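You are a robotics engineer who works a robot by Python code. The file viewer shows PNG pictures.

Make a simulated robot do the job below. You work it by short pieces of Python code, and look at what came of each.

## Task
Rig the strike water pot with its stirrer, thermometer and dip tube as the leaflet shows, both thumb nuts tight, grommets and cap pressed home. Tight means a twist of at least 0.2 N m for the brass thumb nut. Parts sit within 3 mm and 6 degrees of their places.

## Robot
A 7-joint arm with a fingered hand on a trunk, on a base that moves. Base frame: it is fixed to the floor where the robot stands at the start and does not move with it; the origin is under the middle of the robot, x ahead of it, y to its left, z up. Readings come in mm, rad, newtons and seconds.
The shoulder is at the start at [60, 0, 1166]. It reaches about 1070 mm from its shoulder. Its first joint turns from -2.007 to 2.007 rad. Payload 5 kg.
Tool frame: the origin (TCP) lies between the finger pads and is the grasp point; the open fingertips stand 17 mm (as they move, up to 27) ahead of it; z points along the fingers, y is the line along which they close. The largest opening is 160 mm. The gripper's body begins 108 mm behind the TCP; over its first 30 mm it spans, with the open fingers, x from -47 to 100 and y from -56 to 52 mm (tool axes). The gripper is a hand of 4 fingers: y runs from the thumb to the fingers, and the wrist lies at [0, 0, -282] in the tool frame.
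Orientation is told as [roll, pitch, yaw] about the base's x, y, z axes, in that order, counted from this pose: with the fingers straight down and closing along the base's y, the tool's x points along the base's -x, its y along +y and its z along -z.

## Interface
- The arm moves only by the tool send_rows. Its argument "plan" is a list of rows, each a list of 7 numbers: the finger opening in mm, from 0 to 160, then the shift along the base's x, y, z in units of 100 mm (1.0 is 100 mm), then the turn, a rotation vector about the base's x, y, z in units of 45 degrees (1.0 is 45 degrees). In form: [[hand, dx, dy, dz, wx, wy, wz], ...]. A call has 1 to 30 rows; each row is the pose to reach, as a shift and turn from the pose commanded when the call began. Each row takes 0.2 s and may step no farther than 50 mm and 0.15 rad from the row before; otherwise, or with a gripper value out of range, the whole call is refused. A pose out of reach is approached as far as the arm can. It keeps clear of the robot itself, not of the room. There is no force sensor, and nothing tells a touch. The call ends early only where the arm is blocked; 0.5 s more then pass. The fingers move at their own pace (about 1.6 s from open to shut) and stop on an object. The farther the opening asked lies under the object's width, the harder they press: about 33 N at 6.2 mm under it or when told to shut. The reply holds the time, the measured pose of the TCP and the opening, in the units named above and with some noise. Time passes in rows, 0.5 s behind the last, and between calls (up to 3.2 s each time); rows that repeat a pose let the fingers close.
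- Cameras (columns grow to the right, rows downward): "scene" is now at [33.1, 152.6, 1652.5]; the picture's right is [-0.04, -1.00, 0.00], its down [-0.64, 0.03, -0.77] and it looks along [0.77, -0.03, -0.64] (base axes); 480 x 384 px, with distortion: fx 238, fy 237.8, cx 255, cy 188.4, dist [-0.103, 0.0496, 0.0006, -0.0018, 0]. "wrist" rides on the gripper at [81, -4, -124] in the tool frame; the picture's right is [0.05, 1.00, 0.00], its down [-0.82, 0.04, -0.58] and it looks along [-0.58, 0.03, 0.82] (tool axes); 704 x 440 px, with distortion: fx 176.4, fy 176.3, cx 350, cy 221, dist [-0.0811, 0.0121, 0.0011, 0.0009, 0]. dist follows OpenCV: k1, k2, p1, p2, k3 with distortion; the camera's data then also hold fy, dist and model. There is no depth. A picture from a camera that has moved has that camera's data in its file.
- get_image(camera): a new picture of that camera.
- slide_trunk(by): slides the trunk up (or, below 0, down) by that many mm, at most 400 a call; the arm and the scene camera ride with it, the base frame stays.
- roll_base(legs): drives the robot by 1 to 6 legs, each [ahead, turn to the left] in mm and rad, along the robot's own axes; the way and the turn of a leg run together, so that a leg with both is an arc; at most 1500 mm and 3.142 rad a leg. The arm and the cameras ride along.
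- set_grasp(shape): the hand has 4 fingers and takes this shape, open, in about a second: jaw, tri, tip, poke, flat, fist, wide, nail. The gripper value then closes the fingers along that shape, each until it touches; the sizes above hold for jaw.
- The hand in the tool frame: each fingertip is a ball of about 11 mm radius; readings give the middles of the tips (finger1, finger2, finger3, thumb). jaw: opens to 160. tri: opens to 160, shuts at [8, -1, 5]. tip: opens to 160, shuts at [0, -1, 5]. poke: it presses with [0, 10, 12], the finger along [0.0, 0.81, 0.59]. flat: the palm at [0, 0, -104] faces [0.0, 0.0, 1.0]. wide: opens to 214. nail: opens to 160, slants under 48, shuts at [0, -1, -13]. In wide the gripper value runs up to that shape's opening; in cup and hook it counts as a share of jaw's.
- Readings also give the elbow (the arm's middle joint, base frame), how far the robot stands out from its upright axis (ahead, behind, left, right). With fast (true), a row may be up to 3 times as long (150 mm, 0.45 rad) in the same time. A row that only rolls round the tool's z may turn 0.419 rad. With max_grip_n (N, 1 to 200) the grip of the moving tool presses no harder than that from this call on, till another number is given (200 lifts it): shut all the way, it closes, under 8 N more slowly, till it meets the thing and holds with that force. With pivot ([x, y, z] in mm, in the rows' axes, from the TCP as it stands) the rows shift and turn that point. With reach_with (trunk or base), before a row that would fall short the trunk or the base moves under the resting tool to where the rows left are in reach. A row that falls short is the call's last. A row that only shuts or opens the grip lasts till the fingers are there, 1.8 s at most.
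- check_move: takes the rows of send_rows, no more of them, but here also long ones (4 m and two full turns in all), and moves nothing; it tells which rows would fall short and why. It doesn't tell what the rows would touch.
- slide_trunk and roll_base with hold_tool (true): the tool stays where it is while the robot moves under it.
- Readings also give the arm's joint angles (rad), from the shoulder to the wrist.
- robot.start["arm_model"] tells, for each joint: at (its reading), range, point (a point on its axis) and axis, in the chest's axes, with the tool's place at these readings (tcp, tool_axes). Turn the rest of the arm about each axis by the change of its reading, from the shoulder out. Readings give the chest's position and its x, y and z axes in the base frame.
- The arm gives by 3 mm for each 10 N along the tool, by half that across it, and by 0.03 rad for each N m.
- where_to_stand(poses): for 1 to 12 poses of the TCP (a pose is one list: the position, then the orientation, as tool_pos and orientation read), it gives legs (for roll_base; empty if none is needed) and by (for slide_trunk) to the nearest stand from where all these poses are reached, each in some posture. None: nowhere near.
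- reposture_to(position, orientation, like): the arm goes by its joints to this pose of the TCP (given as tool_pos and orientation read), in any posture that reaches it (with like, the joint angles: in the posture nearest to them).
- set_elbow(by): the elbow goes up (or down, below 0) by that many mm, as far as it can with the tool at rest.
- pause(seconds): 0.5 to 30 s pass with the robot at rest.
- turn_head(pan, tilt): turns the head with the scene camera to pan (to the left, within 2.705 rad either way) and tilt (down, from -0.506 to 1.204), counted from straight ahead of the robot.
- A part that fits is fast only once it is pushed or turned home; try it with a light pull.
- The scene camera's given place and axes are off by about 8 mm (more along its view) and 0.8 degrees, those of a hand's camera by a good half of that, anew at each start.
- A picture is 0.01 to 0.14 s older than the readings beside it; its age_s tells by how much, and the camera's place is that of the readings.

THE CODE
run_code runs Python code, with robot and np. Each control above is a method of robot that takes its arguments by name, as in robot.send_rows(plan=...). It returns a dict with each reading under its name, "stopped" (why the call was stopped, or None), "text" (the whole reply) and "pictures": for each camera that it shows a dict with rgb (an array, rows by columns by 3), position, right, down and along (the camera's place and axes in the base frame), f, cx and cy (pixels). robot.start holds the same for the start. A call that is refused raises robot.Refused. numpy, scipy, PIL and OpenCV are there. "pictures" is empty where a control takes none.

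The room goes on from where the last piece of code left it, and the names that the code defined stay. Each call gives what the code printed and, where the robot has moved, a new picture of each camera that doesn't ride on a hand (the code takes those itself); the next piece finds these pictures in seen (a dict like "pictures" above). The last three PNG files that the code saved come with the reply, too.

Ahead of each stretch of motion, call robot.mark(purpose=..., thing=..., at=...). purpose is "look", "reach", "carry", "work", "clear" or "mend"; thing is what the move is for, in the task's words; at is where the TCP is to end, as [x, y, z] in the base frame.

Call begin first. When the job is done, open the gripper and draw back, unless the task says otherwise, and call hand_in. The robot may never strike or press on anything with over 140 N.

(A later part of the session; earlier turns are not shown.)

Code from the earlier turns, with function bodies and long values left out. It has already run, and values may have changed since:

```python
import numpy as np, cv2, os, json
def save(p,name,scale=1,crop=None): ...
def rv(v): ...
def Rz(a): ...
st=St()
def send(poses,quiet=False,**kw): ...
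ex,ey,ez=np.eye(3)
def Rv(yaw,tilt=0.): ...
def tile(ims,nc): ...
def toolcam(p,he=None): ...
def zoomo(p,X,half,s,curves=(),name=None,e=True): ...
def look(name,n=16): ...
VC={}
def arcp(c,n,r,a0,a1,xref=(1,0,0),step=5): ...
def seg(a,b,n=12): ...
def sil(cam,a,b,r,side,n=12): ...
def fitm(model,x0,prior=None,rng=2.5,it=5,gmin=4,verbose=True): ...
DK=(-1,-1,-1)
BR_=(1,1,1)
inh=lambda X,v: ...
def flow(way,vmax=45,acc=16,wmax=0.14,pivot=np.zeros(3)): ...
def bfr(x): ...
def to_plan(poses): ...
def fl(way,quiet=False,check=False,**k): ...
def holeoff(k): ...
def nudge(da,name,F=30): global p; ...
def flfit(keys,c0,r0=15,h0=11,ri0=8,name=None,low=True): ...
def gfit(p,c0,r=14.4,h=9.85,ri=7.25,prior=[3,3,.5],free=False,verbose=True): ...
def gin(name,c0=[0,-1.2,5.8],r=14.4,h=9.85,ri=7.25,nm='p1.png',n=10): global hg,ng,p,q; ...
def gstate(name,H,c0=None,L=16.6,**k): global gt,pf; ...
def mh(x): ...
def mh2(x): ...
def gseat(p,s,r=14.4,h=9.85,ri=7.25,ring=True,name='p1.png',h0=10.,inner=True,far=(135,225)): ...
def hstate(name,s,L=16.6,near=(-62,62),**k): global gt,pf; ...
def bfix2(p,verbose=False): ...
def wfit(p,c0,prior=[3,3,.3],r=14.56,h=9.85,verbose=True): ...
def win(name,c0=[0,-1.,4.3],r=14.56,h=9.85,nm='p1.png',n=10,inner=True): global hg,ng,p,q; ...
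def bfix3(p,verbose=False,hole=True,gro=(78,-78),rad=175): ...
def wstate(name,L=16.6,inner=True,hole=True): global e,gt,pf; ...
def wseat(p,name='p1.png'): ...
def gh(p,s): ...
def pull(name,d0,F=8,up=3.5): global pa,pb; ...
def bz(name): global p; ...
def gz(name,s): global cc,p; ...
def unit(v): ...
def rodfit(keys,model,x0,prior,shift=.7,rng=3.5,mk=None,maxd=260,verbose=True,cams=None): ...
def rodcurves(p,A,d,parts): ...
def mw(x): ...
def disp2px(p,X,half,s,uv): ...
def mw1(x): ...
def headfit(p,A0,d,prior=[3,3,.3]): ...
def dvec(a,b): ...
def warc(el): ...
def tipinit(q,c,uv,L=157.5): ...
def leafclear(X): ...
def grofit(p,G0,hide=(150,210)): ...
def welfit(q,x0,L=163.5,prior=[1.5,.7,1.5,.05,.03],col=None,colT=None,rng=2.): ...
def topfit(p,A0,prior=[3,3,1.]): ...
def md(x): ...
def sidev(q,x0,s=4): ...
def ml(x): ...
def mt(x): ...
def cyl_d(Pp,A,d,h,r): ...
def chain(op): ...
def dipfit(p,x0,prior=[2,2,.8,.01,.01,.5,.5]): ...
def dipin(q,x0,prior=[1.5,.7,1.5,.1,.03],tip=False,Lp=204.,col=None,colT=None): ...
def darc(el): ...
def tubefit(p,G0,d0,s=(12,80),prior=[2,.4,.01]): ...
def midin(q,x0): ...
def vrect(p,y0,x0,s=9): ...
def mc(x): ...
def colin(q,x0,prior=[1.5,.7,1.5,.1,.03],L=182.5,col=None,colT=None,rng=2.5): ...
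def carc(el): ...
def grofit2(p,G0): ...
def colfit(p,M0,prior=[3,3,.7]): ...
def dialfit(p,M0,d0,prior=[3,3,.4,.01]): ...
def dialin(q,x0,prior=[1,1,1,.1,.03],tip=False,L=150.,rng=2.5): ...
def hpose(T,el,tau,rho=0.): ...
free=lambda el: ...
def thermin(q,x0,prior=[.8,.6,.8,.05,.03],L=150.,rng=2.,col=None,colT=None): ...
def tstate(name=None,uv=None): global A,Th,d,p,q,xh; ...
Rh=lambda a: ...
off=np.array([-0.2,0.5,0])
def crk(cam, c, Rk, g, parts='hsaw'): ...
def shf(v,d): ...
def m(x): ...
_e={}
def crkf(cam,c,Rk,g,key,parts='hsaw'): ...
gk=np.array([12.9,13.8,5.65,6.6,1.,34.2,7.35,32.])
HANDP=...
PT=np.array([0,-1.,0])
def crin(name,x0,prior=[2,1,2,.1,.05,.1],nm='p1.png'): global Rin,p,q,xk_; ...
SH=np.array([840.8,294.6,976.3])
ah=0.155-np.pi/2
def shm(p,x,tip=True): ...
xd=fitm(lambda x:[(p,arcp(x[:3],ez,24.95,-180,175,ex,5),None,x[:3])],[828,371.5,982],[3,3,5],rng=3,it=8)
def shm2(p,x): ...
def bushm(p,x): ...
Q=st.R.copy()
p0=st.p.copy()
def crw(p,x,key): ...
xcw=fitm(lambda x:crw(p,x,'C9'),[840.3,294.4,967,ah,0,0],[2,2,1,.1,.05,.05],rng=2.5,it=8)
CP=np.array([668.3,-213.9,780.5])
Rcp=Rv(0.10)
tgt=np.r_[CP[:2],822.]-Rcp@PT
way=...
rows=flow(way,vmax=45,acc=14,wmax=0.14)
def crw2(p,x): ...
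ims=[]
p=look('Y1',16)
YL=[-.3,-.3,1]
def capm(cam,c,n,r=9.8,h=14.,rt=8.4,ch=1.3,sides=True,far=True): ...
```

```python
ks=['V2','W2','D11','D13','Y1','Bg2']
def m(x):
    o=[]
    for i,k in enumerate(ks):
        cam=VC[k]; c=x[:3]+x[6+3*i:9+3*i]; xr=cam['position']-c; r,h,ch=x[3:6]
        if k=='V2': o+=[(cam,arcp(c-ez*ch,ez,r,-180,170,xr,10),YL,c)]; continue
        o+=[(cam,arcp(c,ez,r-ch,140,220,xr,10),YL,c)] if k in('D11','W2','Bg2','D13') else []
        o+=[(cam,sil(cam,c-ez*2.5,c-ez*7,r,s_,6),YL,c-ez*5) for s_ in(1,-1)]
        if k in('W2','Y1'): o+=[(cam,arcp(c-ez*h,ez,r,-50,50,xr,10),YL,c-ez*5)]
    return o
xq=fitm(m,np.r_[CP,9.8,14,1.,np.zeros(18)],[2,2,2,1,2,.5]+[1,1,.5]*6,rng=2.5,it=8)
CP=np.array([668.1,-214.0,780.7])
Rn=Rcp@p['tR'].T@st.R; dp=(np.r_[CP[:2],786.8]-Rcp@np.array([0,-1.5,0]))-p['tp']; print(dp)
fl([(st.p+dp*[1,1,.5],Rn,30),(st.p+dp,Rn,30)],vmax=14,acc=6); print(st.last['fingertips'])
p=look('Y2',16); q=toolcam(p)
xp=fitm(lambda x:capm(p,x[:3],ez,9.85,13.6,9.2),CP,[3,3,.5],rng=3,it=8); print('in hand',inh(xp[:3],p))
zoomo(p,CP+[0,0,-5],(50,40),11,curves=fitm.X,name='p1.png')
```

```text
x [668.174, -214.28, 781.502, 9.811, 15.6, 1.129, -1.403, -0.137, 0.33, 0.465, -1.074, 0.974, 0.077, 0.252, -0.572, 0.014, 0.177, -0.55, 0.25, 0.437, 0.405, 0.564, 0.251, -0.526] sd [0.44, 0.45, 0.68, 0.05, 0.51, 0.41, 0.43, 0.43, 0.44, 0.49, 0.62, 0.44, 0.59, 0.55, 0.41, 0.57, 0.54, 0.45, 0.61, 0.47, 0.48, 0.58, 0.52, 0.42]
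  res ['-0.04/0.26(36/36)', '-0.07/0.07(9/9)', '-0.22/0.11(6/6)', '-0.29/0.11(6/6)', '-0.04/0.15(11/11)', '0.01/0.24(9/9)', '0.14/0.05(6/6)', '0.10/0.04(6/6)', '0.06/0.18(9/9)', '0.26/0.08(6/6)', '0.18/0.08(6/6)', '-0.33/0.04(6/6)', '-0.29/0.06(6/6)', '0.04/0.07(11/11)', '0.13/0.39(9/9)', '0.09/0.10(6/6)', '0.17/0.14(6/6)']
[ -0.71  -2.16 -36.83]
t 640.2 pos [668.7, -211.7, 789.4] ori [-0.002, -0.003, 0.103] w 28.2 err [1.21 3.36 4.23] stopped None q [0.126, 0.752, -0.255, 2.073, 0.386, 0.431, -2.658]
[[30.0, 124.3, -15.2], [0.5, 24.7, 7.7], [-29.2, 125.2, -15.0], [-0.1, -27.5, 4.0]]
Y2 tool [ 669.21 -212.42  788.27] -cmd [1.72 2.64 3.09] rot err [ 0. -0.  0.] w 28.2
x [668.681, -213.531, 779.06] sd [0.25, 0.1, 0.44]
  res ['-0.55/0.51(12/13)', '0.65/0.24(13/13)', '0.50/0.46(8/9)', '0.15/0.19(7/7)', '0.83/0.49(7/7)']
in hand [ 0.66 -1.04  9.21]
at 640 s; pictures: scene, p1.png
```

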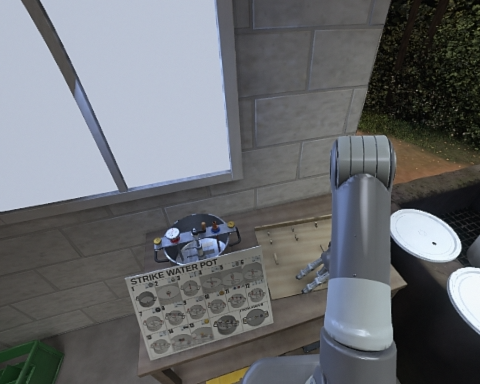

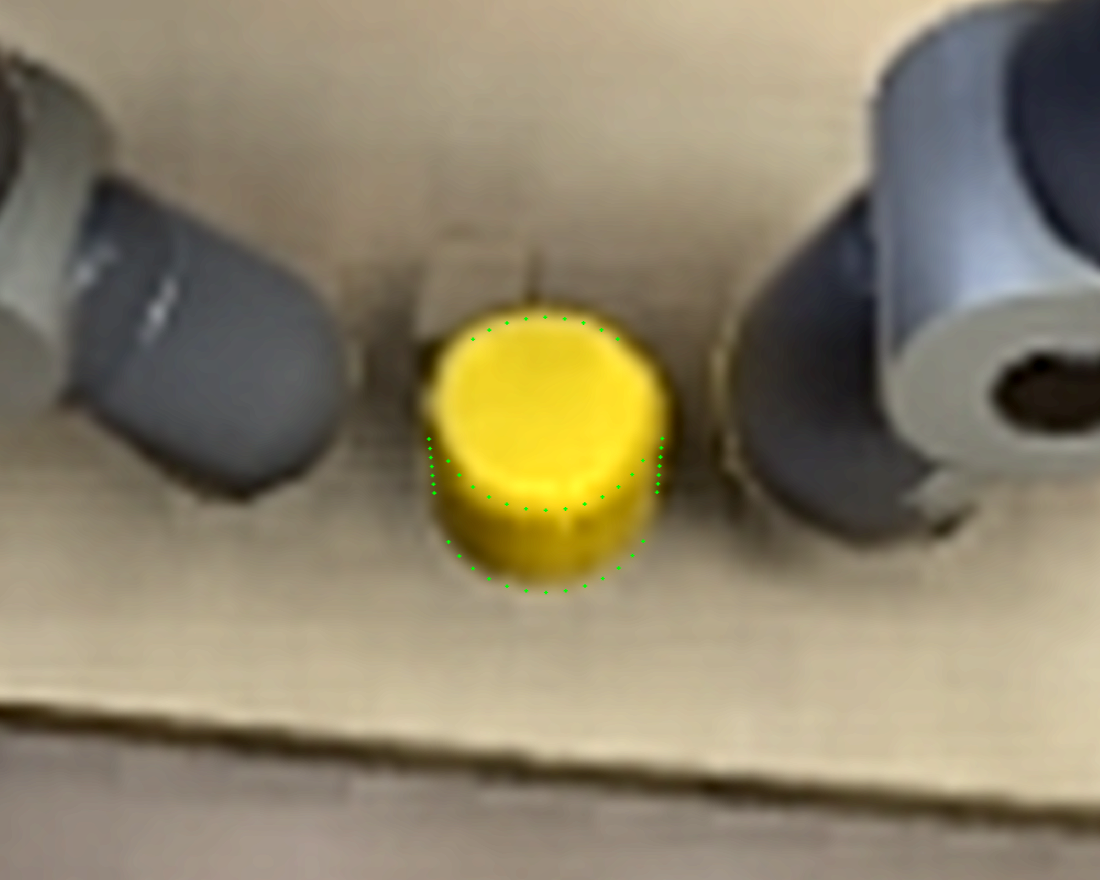

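```python
def capm(cam,c,n,r=9.85,h=14.3,sides=True,far=True):
    # c: middle of the circle under the top chamfer; n: up
    xr=cam['position']-c; o=[(cam,arcp(c,n,r,-55,55,xr,10),DK,c),(cam,arcp(c-n*h,n,r,-55,55,xr,10),YL,c-n*h/2)]
    if far: o+=[(cam,arcp(c,n,r,135,225,xr,10),YL,c)]
    if sides: o+=[(cam,sil(cam,c-n*1,c-n*(h-3),r,s_,7),YL,c-n*h/2) for s_ in(1,-1)]
    return o
for k in('Y1','Y2'):
    v=VC[k]; xp=fitm(lambda x:capm(v,x[:3],ez,x[3],x[4]),[*CP[:2],780.3,9.85,14],[3,3,1.5,.1,1],rng=2,it=8); print('in hand',inh(xp[:3],v))
zoomo(p,CP+[0,0,-5],(30,25),18,curves=fitm.X,name='p1.png')
```

```text
x [668.148, -213.979, 781.021, 9.911, 13.543] sd [0.57, 0.1, 1.17, 0.07, 0.38]
  res ['-0.05/0.56(12/12)', '0.04/0.14(12/12)', '-0.05/0.32(9/10)', '-0.19/0.16(7/7)', '0.06/0.15(7/7)']
in hand [ 0.8  -3.62 42.6 ]
x [669.766, -212.963, 776.389, 9.596, 12.518] sd [0.64, 0.13, 1.08, 0.07, 0.28]
  res ['0.03/0.16(9/12)', '-0.00/0.10(12/12)', '0.05/0.14(9/10)', '0.10/0.21(7/7)', '0.23/0.29(7/7)']
in hand [-0.47 -0.58 11.88]
at 640 s; pictures: p1.png
```

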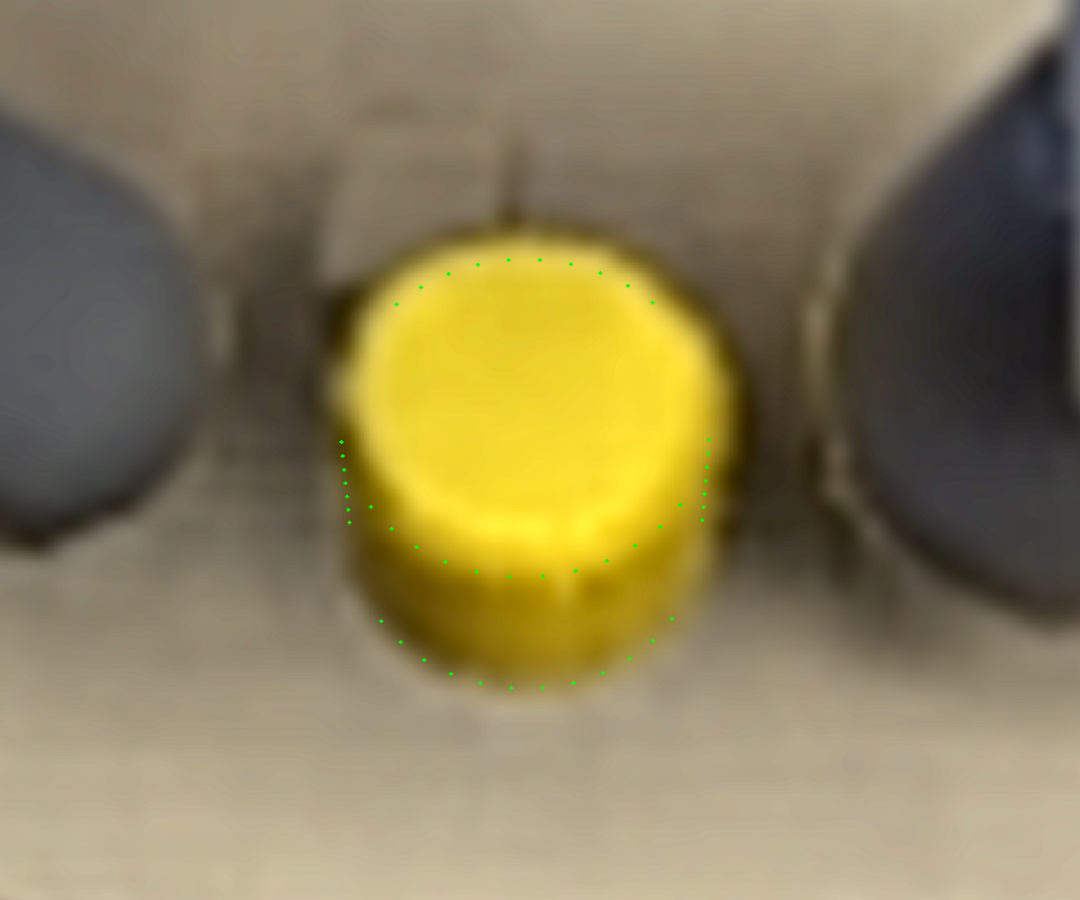

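```python
def foot(cam,c): return [(cam,arcp(c,ez,9.8,-65,65,cam['position']-c,10),YL,c+ez*5)]+[(cam,sil(cam,c+ez*3,c+ez*11,9.8,s_,7),YL,c+ez*7) for s_ in(1,-1)]
xf=fitm(lambda x:foot(p,x),[*CP[:2],766.8],[3,3,.2],rng=2,it=7); hf=inh(xf,p); print(hf)
Q=st.R.copy(); p0=st.p+Q[:,0]*np.clip(hf[0],-1.5,1.5)*.8+Q[:,1]*(hf[1]+1.5)*.8+[0,0,-2.8]
send([(p0+[0,0,1],Q,24)]+[(p0,Q,0)]*5,max_grip_n=12); print(st.last['fingertips'])
robot.mark(purpose='carry',thing='yellow cap',at=[841,294,988])
send([(p0+[0,0,z],Q,0) for z in(2,6,13,22,32)]); print(st.last['fingertips'])
p=look('Y3',16); q=toolcam(p)
zoomo(q,np.array([0,-1,12.]),(40,30),14,name='p1.png')
```

```text
x [668.746, -213.143, 766.703] sd [0.13, 0.07, 0.2]
  res ['-0.03/0.13(14/14)', '0.47/0.28(7/7)', '0.40/0.19(7/7)']
[ 0.58 -0.65 21.56]
t 641.9 pos [668.1, -212.2, 785.4] ori [-0.002, -0.003, 0.103] w 20.8 err [1.14 2.23 3.03] stopped None q [0.129, 0.756, -0.253, 2.073, 0.387, 0.424, -2.66]
[[30.1, 98.4, 3.1], [-0.2, 15.9, 3.6], [-30.0, 96.3, 4.9], [0.2, -20.7, 2.3]]
t 643.3 pos [667.1, -213.6, 816.2] ori [0.0, -0.005, 0.103] w 20.5 err [0.14 0.83 1.83] stopped None q [0.103, 0.684, -0.286, 2.094, 0.333, 0.485, -2.642]
[[29.7, 95.0, 4.9], [-0.2, 15.9, 3.6], [-29.6, 95.2, 5.3], [0.2, -20.7, 2.3]]
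Y3 tool [ 667.75 -213.39  816.3 ] -cmd [0.79 1.04 1.93] rot err [ 0. -0.  0.] w 20.5
at 643 s; pictures: scene, p1.png
```

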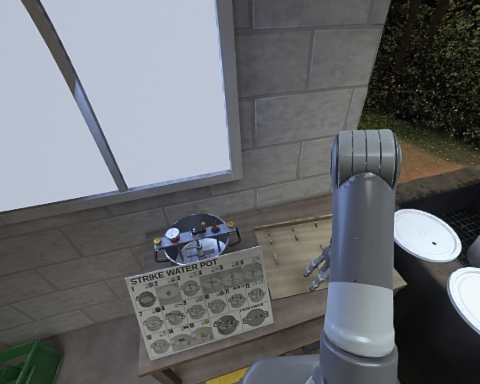

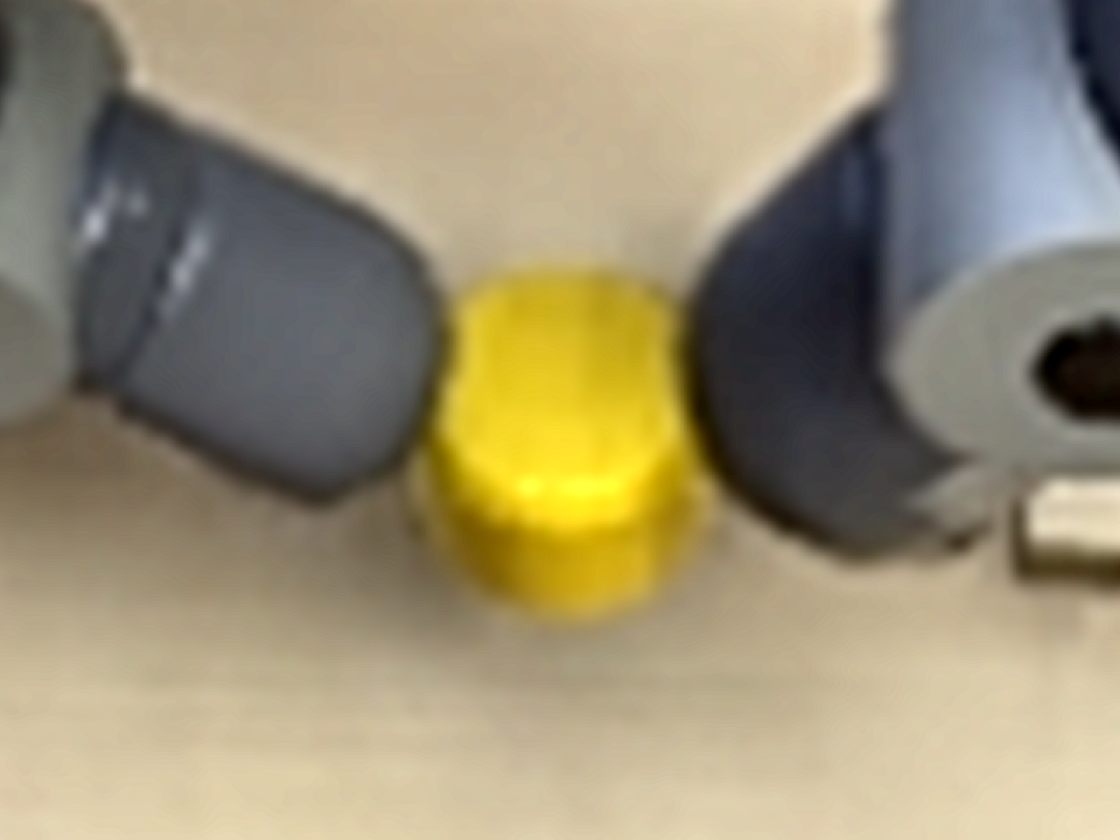

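```python
v2=VC['Y2']; q2=toolcam(v2)
def capin(cam,f,n,g):
    # f: foot centre, n: up; g: near bright edge height, far edge height, foot radius
    xr=cam['position']-f
    return [(cam,arcp(f+n*g[0],n,9.8,-28,28,xr,7),DK,f+n*14),(cam,arcp(f+n*g[1],n,9.8,145,215,xr,7),YL,f+n*14),(cam,arcp(f,n,9.8,-70,70,xr,7),YL,f+n*7)]
n2=v2['tR'].T@ez
gcap=fitm(lambda g:capin(q2,hf,n2,g),[13,14],[2,2],rng=2,it=7); X2=fitm.X
def nn(x): return unit(np.array([x[3],x[4],-1.]))
xy=fitm(lambda x:capin(q,x[:3],nn(x),gcap),[0,-2,19,0,0],[1,2,1.5,.15,.1],rng=2.5,it=8); X3=fitm.X
save(np.hstack([zoomo(q2,np.array([0,-1,12.]),(25,25),15,curves=X2),zoomo(q,np.array([0,-1,12.]),(25,25),15,curves=X3)]),'p1.png')
```

```text
x [12.094, 10.835] sd [0.18, 0.14]
  res ['-0.04/0.18(9/9)', '0.05/0.12(11/11)', '-0.01/0.21(21/21)']
x [1.268, -1.527, 17.356, 0.043, 0.019] sd [0.31, 0.14, 0.54, 0.01, 0.02]
  res ['0.06/0.16(9/9)', '-0.09/0.11(11/11)', '-0.07/0.35(21/21)']
at 643 s; pictures: p1.png
```

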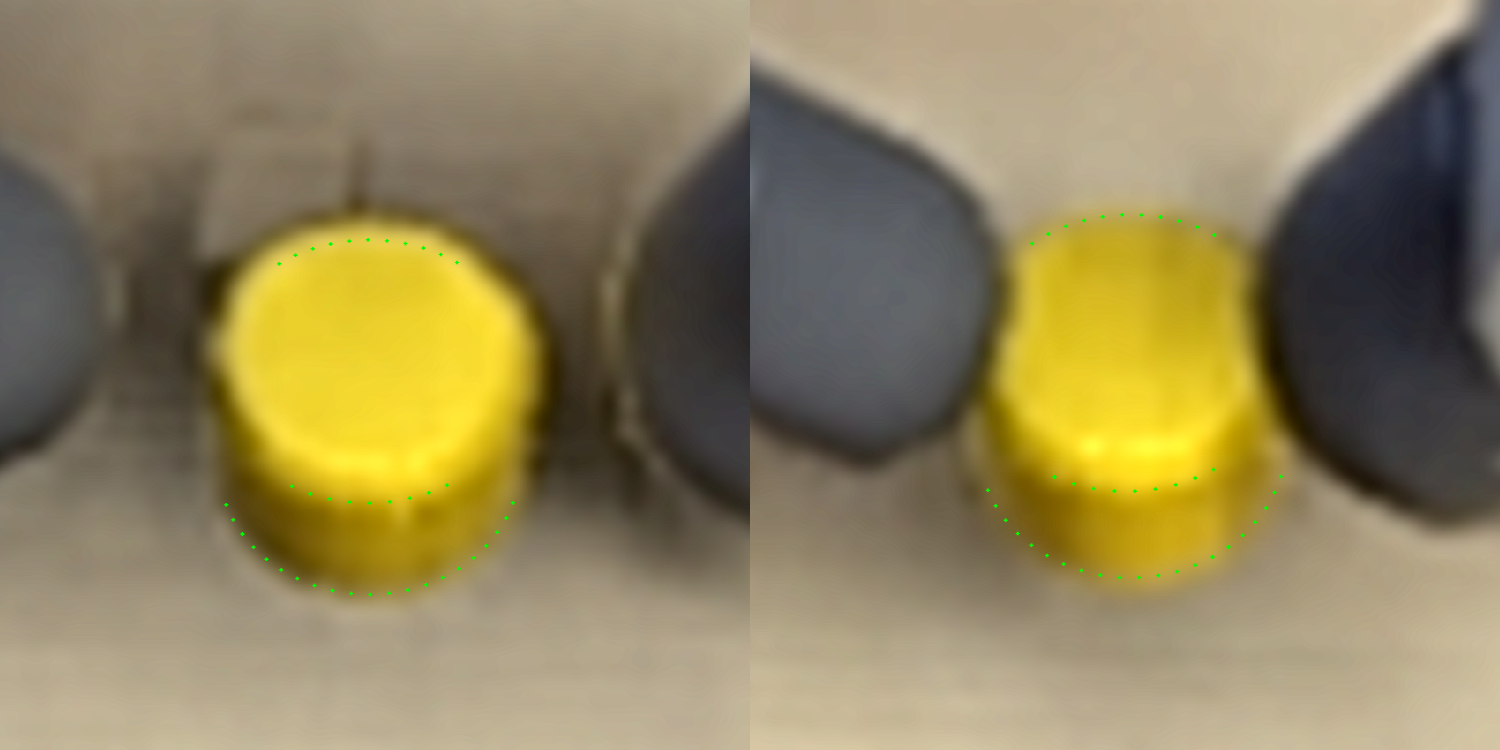

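```python
Fc=np.array([0.5,-1.6,18.8]); Rpc=Rv(ah)
SH=np.array([840.5,294.5,976.3]); tgt=SH+[0,0,28]-Rpc@Fc; print(tgt)
way=[(np.array([700,-195,905.]),Rv(0.0),0),(np.array([810,-40,1045.]),Rv(-0.6),0),(np.array([838,215,1062.]),Rv(-1.28),0),(tgt,Rpc,0)]
rows=flow(way,vmax=40,acc=10,wmax=0.13); print(len(rows),[round(leafclear(r_+HANDP@Q_.T)) for r_,Q_,g in rows]); print(np.round([r_ for r_,_,_ in rows[-5:]]))
fl(way,vmax=40,acc=10,wmax=0.13,check=True); print(st.last['elbow'],st.last['fingertips'])
p=look('Y4',16); q=toolcam(p)
zoomo(p,SH+[0,0,10],(40,40),12,name='p1.png'); save(p['rgb'][::-1,::-1],'p2.png',2)
```

```text
[ 842.16  294.25 1023.1 ]
20 [133, 130, 124, 113, 100, 89, 88, 105, 120, 140, 124, 96, 82, 88, 96, 105, 112, 109, 103, 100]
[[ 837.  194. 1062.]
 [ 839.  232. 1059.]
 [ 841.  264. 1044.]
 [ 842.  284. 1030.]
 [ 842.  294. 1023.]]
t 647.9 pos [841.9, 296.4, 1026.3] ori [0.0, -0.001, -1.414] w 20.1 err [-0.26  2.15  3.2 ] stopped None q [-1.016, 0.848, -0.756, 1.26, 0.143, 1.482, -0.428]
[468.4, 216.8, 1401.9] [[29.7, 95.0, 4.9], [-0.2, 15.9, 3.6], [-29.6, 95.2, 5.3], [0.1, -20.3, 3.0]]
Y4 tool [ 843.17  295.72 1026.13] -cmd [1.01 1.47 3.03] rot err [-0.  0.  0.] w 20.1
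at 648 s; pictures: scene, p1.png, p2.png
```

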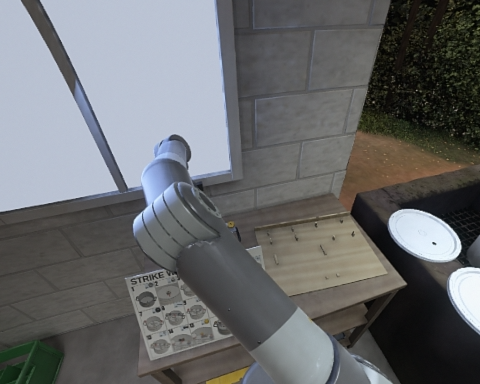

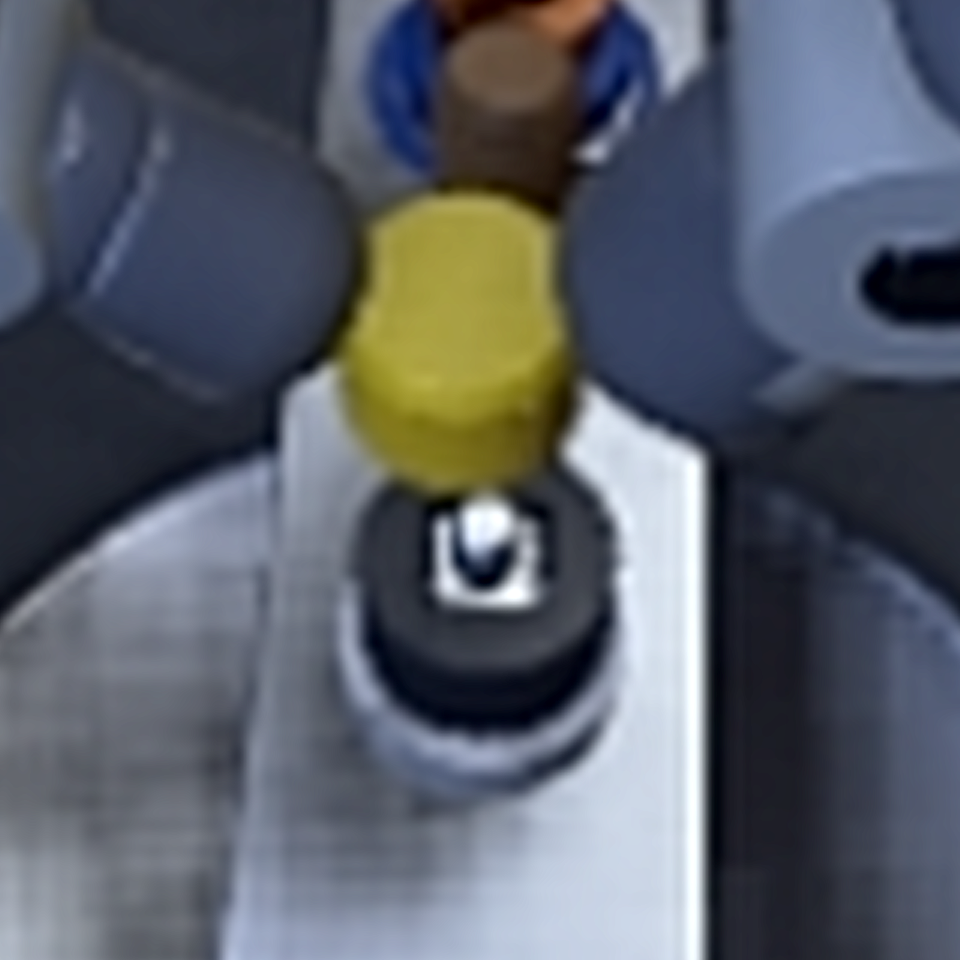

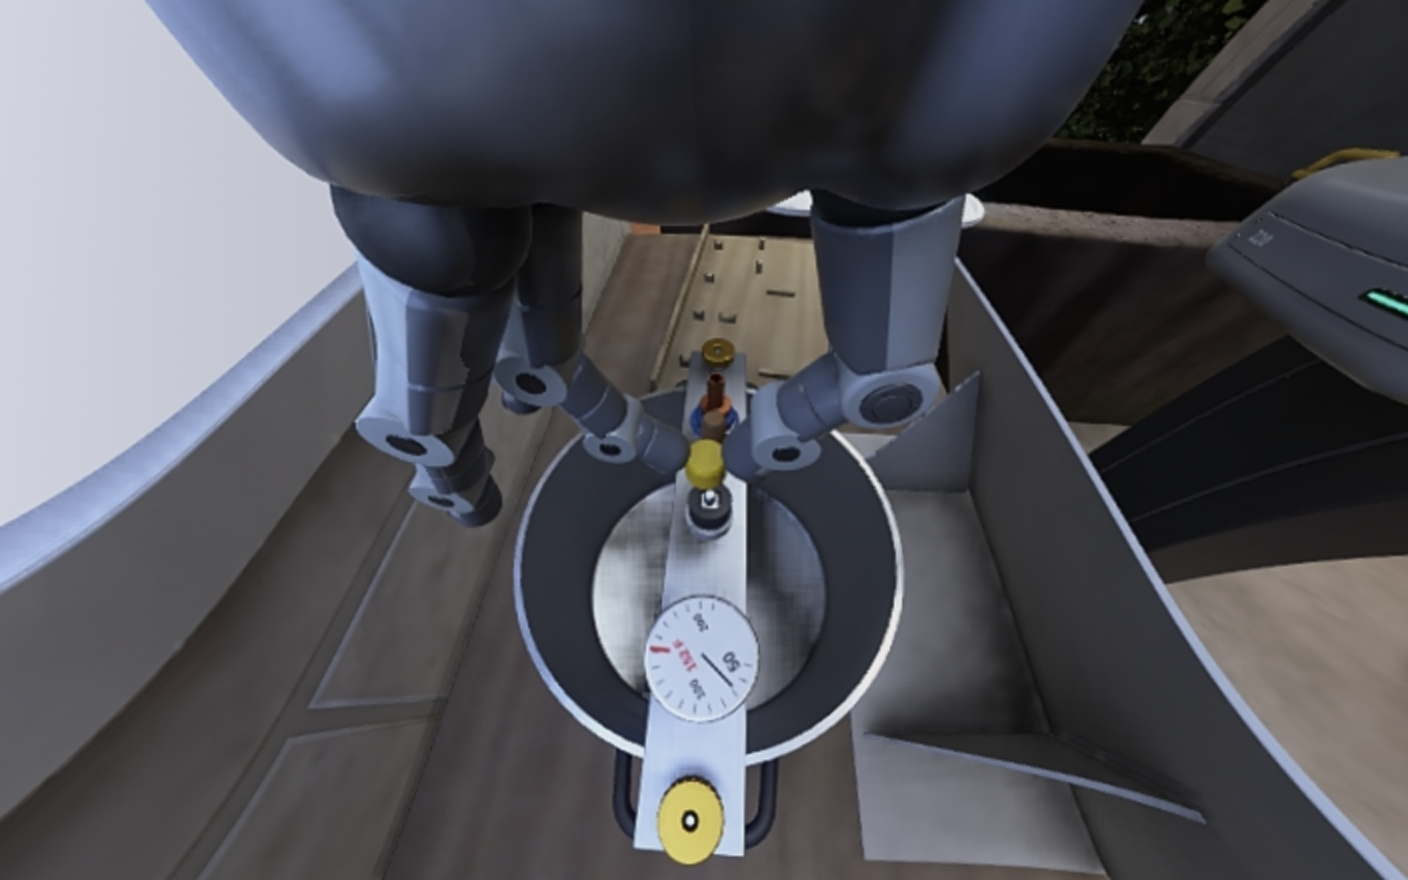

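```python
q3=toolcam(VC['Y3'])
YD=[-1,-1,.3]
def capin2(cam,f,n,g):
    xr=cam['position']-f
    return [(cam,arcp(f+n*g[0],n,9.8,-45,45,xr,7),DK,f+n*14),(cam,arcp(f+n*g[1],n,9.8,150,210,xr,7),YD,f+n*14),(cam,arcp(f,n,9.8,-40,40,xr,7),YD,f+n*7),(cam,arcp(f,n,9.8,55,80,xr,7),YL,f+n*7),(cam,arcp(f,n,9.8,-80,-55,xr,7),YL,f+n*7)]
xy4=fitm(lambda x:capin2(q,x[:3],nn(x),[12.1,12.6]),[0.5,-1.5,20,0,0],[1,2,2,.15,.1],rng=2.5,it=8); X4=fitm.X
ref=[arcp([0.5,-1.5,18.8],ez,9.8,-90,90,ex,10),arcp([0.5,-1.5,6.7],ez,9.8,-180,170,ex,10)]
save(np.hstack([zoomo(q3,np.array([0,-1,12.]),(25,25),10,curves=[(r_,(255,0,0)) for r_ in ref]),zoomo(q,np.array([0,-1,12.]),(25,25),10,curves=[(r_,(255,0,0)) for r_ in ref]),zoomo(q,np.array([0,-1,12.]),(25,25),10,curves=X4)]),'p1.png')
def tipm(p,x):
    s=np.r_[x[:2],x[2]]; U=np.array([-np.sin(.155),np.cos(.155),0]); W_=np.array([np.cos(.155),np.sin(.155),0]); sq=4.72; b=s-ez*8.6
    return [(p,seg(b+W_*sq*sg-U*2,b+W_*sq*sg+U*3.5,6),DK,b) for sg in(1,-1)]+[(p,seg(b+U*sq-W_*3.5,b+U*sq+W_*3.5,6),DK,b)]
xt=fitm(lambda x:tipm(p,x),SH,[3,3,.3],rng=2.5,it=7); X1=fitm.X
xb=fitm(lambda x:[(p,arcp(x[:3]-ez*9.85,ez,14.56,-50,50,p['position']-x[:3],8),None,x[:3]),(p,arcp(x[:3],ez,14.56,-80,80,p['position']-x[:3],8),None,x[:3])],[*SH[:2],952.7],[3,3,.4],rng=2.5,it=7)
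zoomo(p,SH+[0,0,-10],(22,22),18,curves=X1+fitm.X+[arcp(xt,ez,2.9,-180,150,ex,30)],name='p2.png')
print('foot',p['tp']+p['tR']@xy4[:3],p['tR']@nn(xy4))
```

```text
x [-0.428, -1.549, 22.319, -0.056, 0.136] sd [0.38, 0.13, 0.64, 0.01, 0.01]
  res ['0.00/0.34(10/13)', '-0.05/0.31(9/9)', '-0.07/0.40(10/12)', '0.28/0.33(4/4)', '0.16/0.10(4/4)']
x [839.986, 293.523, 976.311] sd [0.1, 0.19, 0.3]
  res ['-0.04/0.16(6/6)', '-0.04/0.11(6/6)', '-0.03/0.20(6/6)']
x [840.652, 291.145, 952.584] sd [0.13, 0.16, 0.4]
  res ['-0.05/0.16(12/13)', '0.13/0.36(19/21)']
foot [ 841.7   295.02 1003.81] [ 0.14 -0.03  0.99]
at 648 s; pictures: p1.png, p2.png
```

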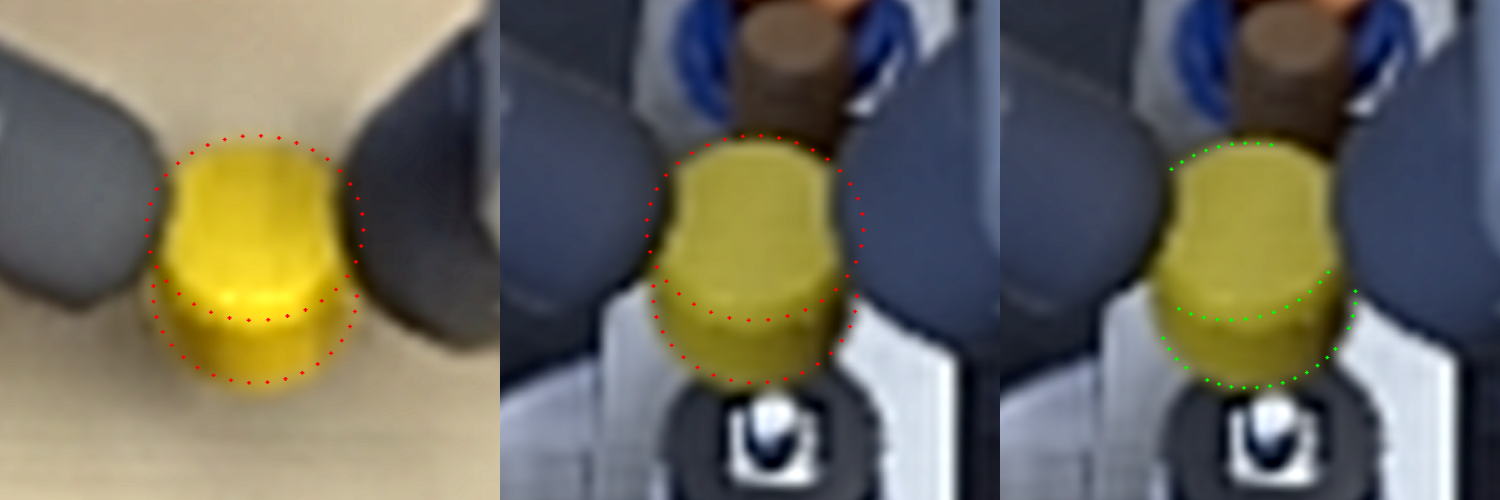

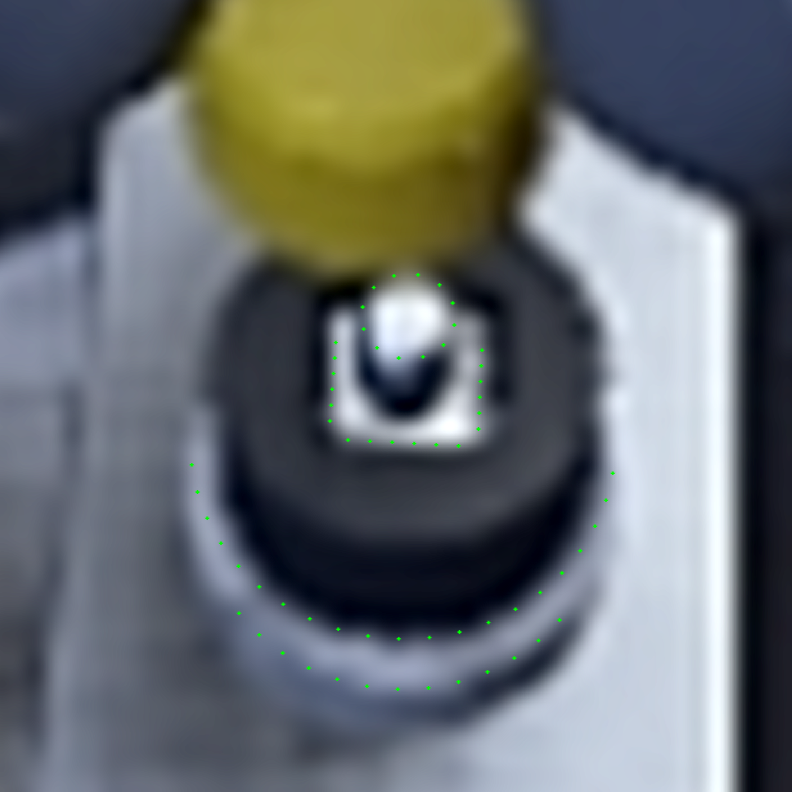

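```python
def hubm(p,x):
    c=x[:3]; xr=p['position']-c; N=unit(np.array([0.024,-0.09,1]))
    return [(p,arcp(c,N,12.9,-45,45,xr,7),DK,c),(p,arcp(c-N*13.8,N,12.9,-60,60,xr,7),BR_,c-N*7)]+[(p,sil(p,c-N*.5,c-N*4,12.9,s_,5),BR_,c-N*2) for s_ in(1,-1)]
xh4=fitm(lambda x:hubm(p,x),[840.5,293,968.6],[3,3,.2],rng=2.5,it=7); X1=fitm.X
xd4=fitm(lambda x:[(p,arcp(x[:3],ez,24.0,-180,175,ex,5),DK,x[:3])],[827.5,371.2,982],[3,3,2],rng=3,it=8)
TIP=np.array([840.1,293.8,976.3]); Fc=np.array([0.5,-1.25,19.2]); ncap=unit(np.array([0,0.025,-1]))
Rw=rv(np.cross(p['tR']@ncap,ez))@p['tR']; Rn=Rw@p['tR'].T@st.R
c=st.p+st.R@Fc; dp=TIP+[0,0,2.2]-(p['tp']+p['tR']@Fc); print(dp)
fl([(c+dp*[1,1,.55],Rn,0),(c+dp,Rn,0)],vmax=11,acc=5,wmax=0.03,pivot=Fc); print(st.last['fingertips'])
p=look('Y5',16); q=toolcam(p)
xh5=fitm(lambda x:hubm(p,x),xh4,[3,3,.2],rng=2.5,it=7); X2=fitm.X
xd5=fitm(lambda x:[(p,arcp(x[:3],ez,24.0,-180,175,ex,5),DK,x[:3])],xd4,[3,3,2],rng=3,it=8)
ft=p['tp']+p['tR']@Fc; print('foot-tip by hub',ft-(TIP+xh5-xh4),'by dial',ft-(TIP+xd5-xd4))
ref=[arcp(Fc,ncap,9.8,-90,90,ex,10),arcp(Fc+ncap*12.1,ncap,9.8,-180,170,ex,10)]
save(np.hstack([zoomo(VC['Y4'],SH+[0,0,0],(25,30),14,curves=X1),zoomo(p,SH+[0,0,-3],(25,30),14,curves=X2+[(p['tp']+r_@p['tR'].T,(255,0,0)) for r_ in ref])]),'p1.png')
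```

```text
x [840.216, 292.899, 968.601] sd [0.08, 0.1, 0.2]
  res ['0.09/0.09(13/13)', '-0.07/0.13(18/18)', '-0.06/0.21(5/5)', '0.06/0.03(5/5)']
x [827.333, 371.762, 981.039] sd [0.04, 0.04, 0.22]
  res ['0.01/0.31(72/72)']
[ -1.75  -2.19 -28.43]
t 649.2 pos [841.9, 294.1, 996.3] ori [0.023, 0.001, -1.413] w 20.1 err [1.97 2.14 1.61] stopped None q [-1.03, 0.855, -0.745, 1.332, 0.202, 1.363, -0.405]
[[29.7, 95.0, 4.9], [-0.2, 15.9, 3.6], [-29.6, 95.2, 5.3], [0.1, -20.3, 3.0]]
Y5 tool [842.   292.77 996.15] -cmd [2.07 0.81 1.46] rot err [-0.  0.  0.] w 20.1
x [840.633, 292.685, 968.634] sd [0.07, 0.1, 0.2]
  res ['0.03/0.22(7/13)', '0.00/0.10(18/18)', '-0.05/0.08(5/5)', '-0.16/0.06(5/5)']
x [827.699, 371.3, 981.287] sd [0.04, 0.03, 0.15]
  res ['0.01/0.30(72/72)']
foot-tip by hub [ 0.61 -0.44  0.6 ] by dial [ 0.66 -0.2   0.38]
at 649 s; pictures: scene, p1.png
```

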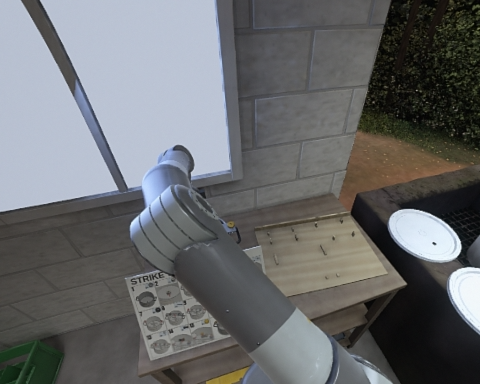

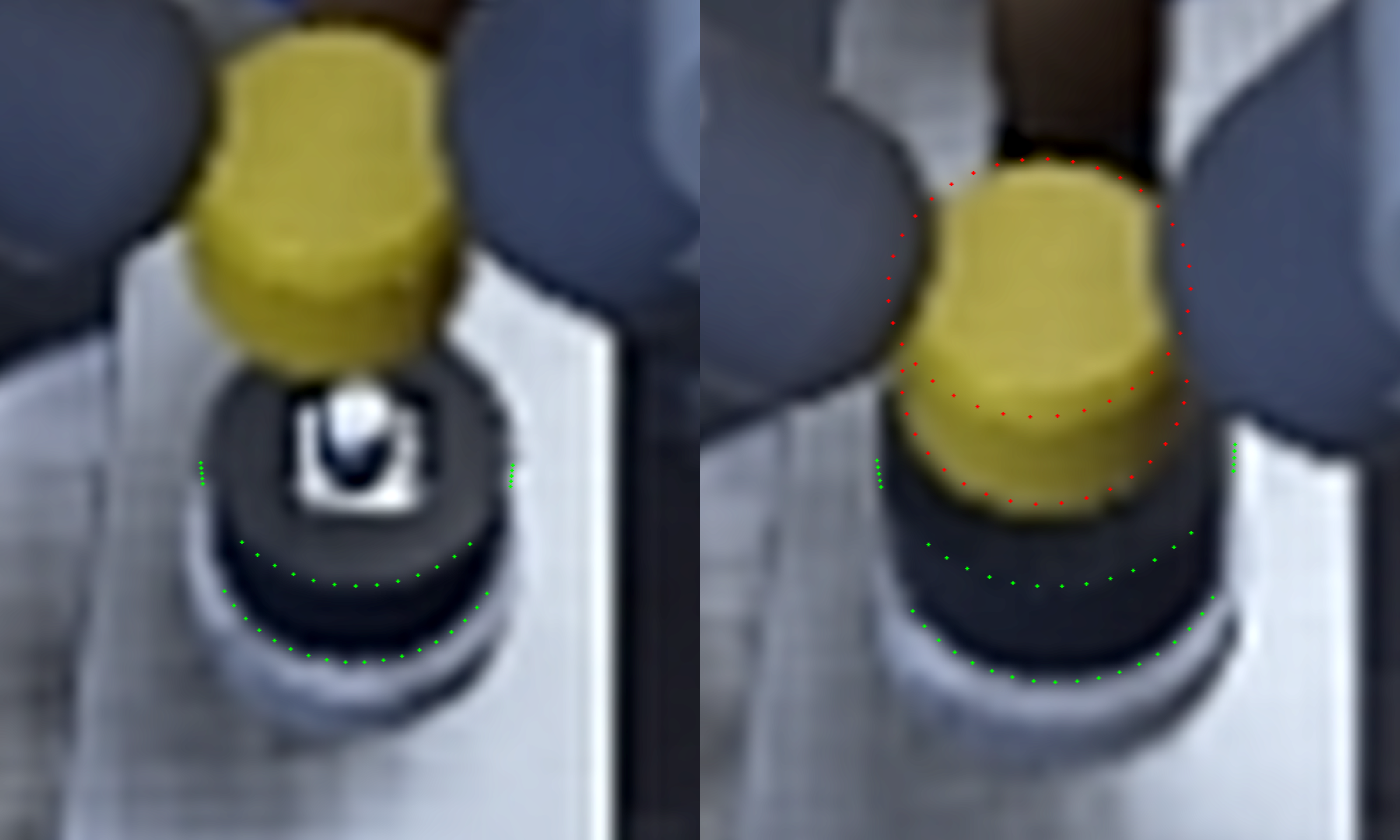

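```python
Q=st.R.copy(); p0=st.p+np.array([-0.6,0,0])
send([(p0+[0,0,-z],Q,0) for z in(0,1,2.2,3.5,4.5)]); print(st.last['fingertips'])
def capstate(name,nm='p1.png'):
    global p,q,xd,off
    p=look(name,16); q=toolcam(p)
    xd=fitm(lambda x:[(p,arcp(x[:3],ez,24.0,-180,175,ex,5),DK,x[:3])],xd4,[3,3,2],rng=3,it=8,verbose=False); off=xd-xd4
    ft=p['tp']+p['tR']@Fc; print('nominal foot-tip',ft-(TIP+off))
    ref=[arcp(Fc,ncap,9.8,-90,90,ex,10),arcp(Fc+ncap*12.1,ncap,9.8,-180,170,ex,10)]
    return zoomo(q,np.array([0,-1,16.]),(25,30),14,curves=[(r_,(255,0,0)) for r_ in ref])
im5=zoomo(toolcam(VC['Y5']),np.array([0,-1,16.]),(25,30),14,curves=[(r_,(255,0,0)) for r_ in ref])
im6=capstate('Y6'); save(np.hstack([im5,im6]),'p1.png')
```

```text
t 650.3 pos [841.8, 292.7, 991.5] ori [0.025, -0.001, -1.412] w 20.1 err [2.47 0.74 1.31] stopped None q [-1.028, 0.859, -0.742, 1.335, 0.208, 1.353, -0.403]
[[29.7, 95.0, 4.9], [-0.2, 15.9, 3.6], [-29.6, 95.2, 5.3], [0.1, -20.3, 3.0]]
Y6 tool [842.25 292.74 991.71] -cmd [2.92 0.79 1.51] rot err [-0.  0.  0.] w 20.1
nominal foot-tip [ 0.84 -0.49 -4.08]
at 650 s; pictures: scene, p1.png
```

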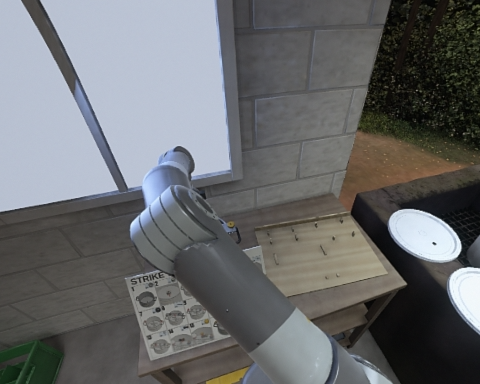

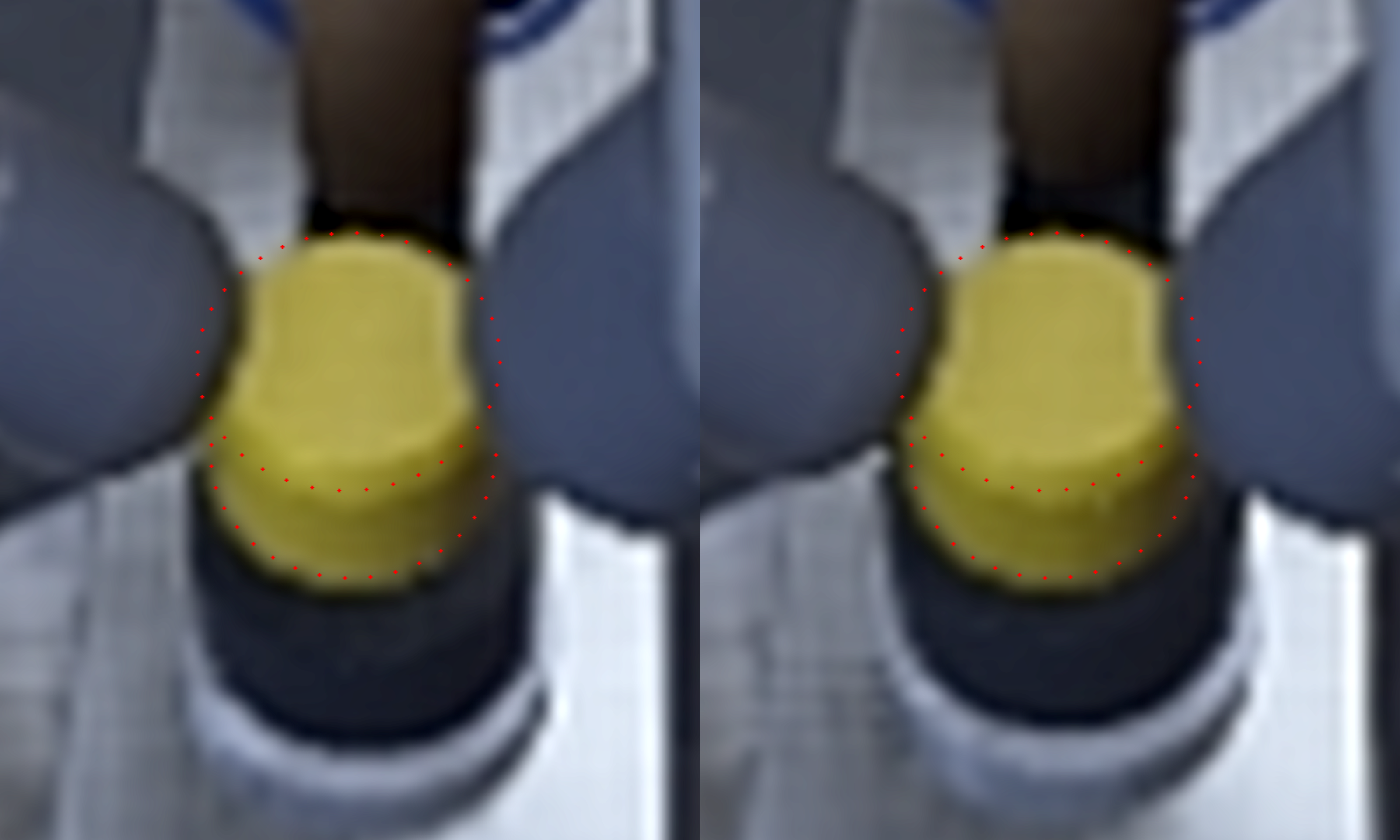

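```python
robot.mark(purpose='work',thing='yellow cap',at=[841.5,293,985])
Q=st.R.copy(); p0=st.p+np.array([-0.6,0.1,0])
send([(p0+[0,0,-z],Q,0) for z in(1.5,3,4.5,6,7.5)]); print(st.last['fingertips'])
im7=capstate('Y7'); save(np.hstack([im6,im7]),'p1.png')
```

```text
t 651.6 pos [839.3, 293.9, 987.1] ori [0.025, 0.002, -1.412] w 20.2 err [0.57 1.84 4.41] stopped None q [-1.03, 0.86, -0.738, 1.346, 0.216, 1.337, -0.401]
[[29.7, 95.0, 4.9], [-0.2, 15.9, 3.6], [-29.6, 95.2, 5.3], [0.1, -20.3, 3.0]]
Y7 tool [840.33 292.41 987.57] -cmd [1.6  0.35 4.88] rot err [-0.  0.  0.] w 20.2
nominal foot-tip [-0.52 -1.01 -8.47]
at 652 s; pictures: scene, p1.png
```

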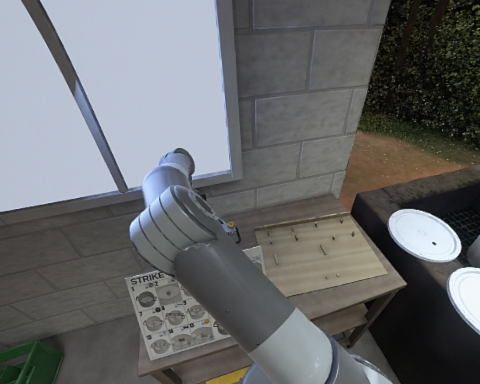

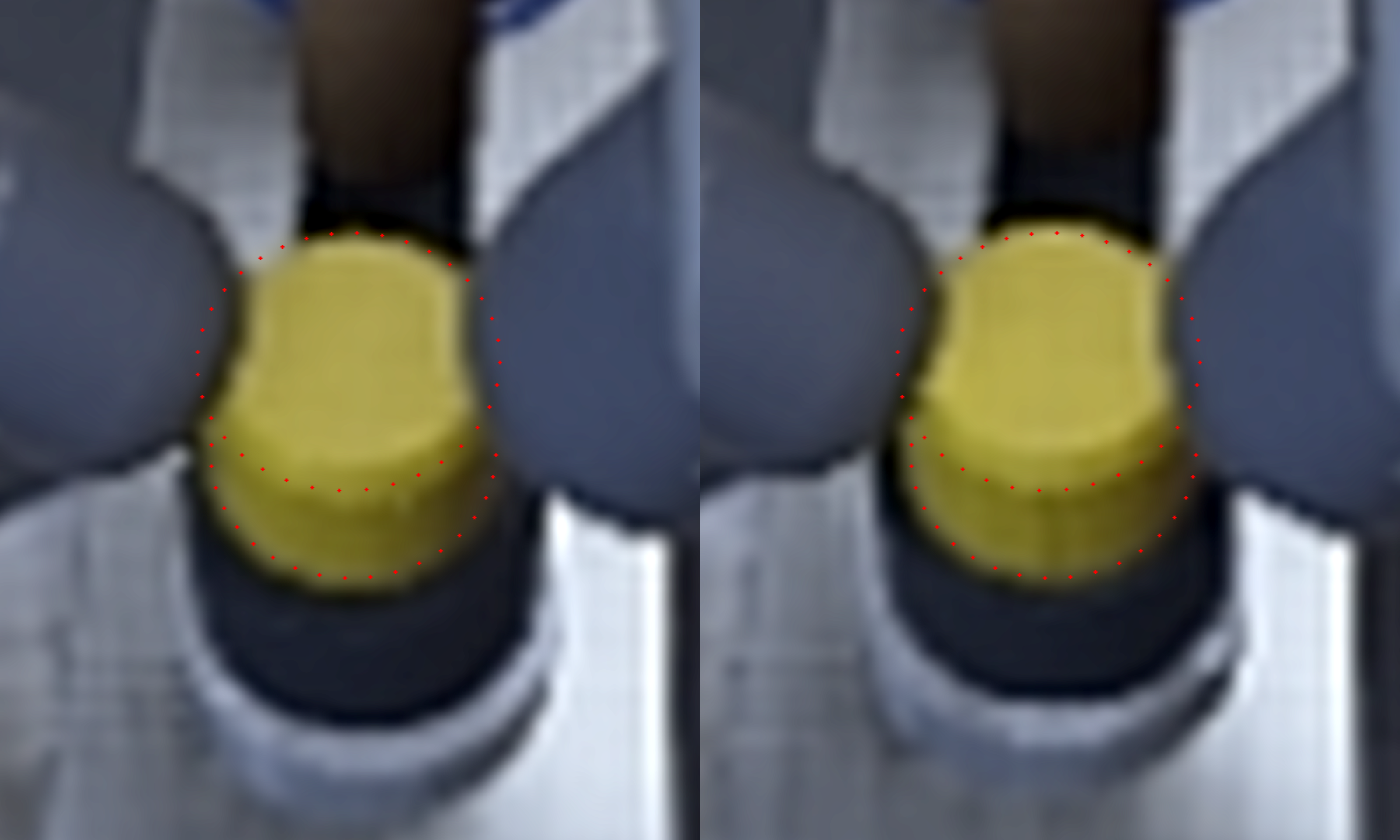

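```python
def hand_m(p,x):
    b=np.array(x[:3]); N=unit(np.array([0.01,-0.04,1]))
    return [(p,sil(p,b-N*28,b-N*4,7.35,s_,10),None,b-N*12) for s_ in(1,-1)]+[(p,arcp(b,N,7.35-1.8,130,230,p['position']-b,20),None,b),(p,arcp(b,N,7.35-1.8,-50,50,p['position']-b,20),DK,b)]
ims=[]
for k in('C8','C9','Y6','Y7'):
    v=VC[k]; o_=fitm(lambda x:[(v,arcp(x[:3],ez,24.0,-180,175,ex,5),DK,x[:3])],xd4,[3,3,2],rng=3,it=8,verbose=False)-xd4
    v=shf(v,-o_); xx=fitm(lambda x:hand_m(v,x),[846,258.5,998.3],[2,3,.3],rng=2,it=7,verbose=False); X1=fitm.X
    xhb=fitm(lambda x:[(v,arcp(x[:3],ez,12.9,-50,50,v['position']-x[:3],7),BR_,x[:3]+ez*7)],[840.3,294.2,954],[2,.2,3],rng=2,it=7,verbose=False)
    print(k,np.round(o_,2),'handle top',xx,'hub foot near edge',xhb)
    im=zoomo(v,SH+[1,-8,-3],(24,55),8,curves=X1+fitm.X); ims.append((255*(im/255.)**0.6).astype(np.uint8))
save(tile(ims,4),'p1.png')
```

```text
C8 [0.2  0.13 0.54] handle top [845.56 260.31 998.52] hub foot near edge [840.15 294.2  953.19]
C9 [0.73 0.51 1.44] handle top [845.66 259.05 998.34] hub foot near edge [840.09 294.19 955.18]
Y6 [ 0.46 -0.21  0.26] handle top [845.7  258.13 998.25] hub foot near edge [840.2  294.19 955.8 ]
Y7 [-0.11  0.02  0.52] handle top [845.08 257.87 998.23] hub foot near edge [839.21 294.17 957.03]
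at 652 s; pictures: p1.png
```

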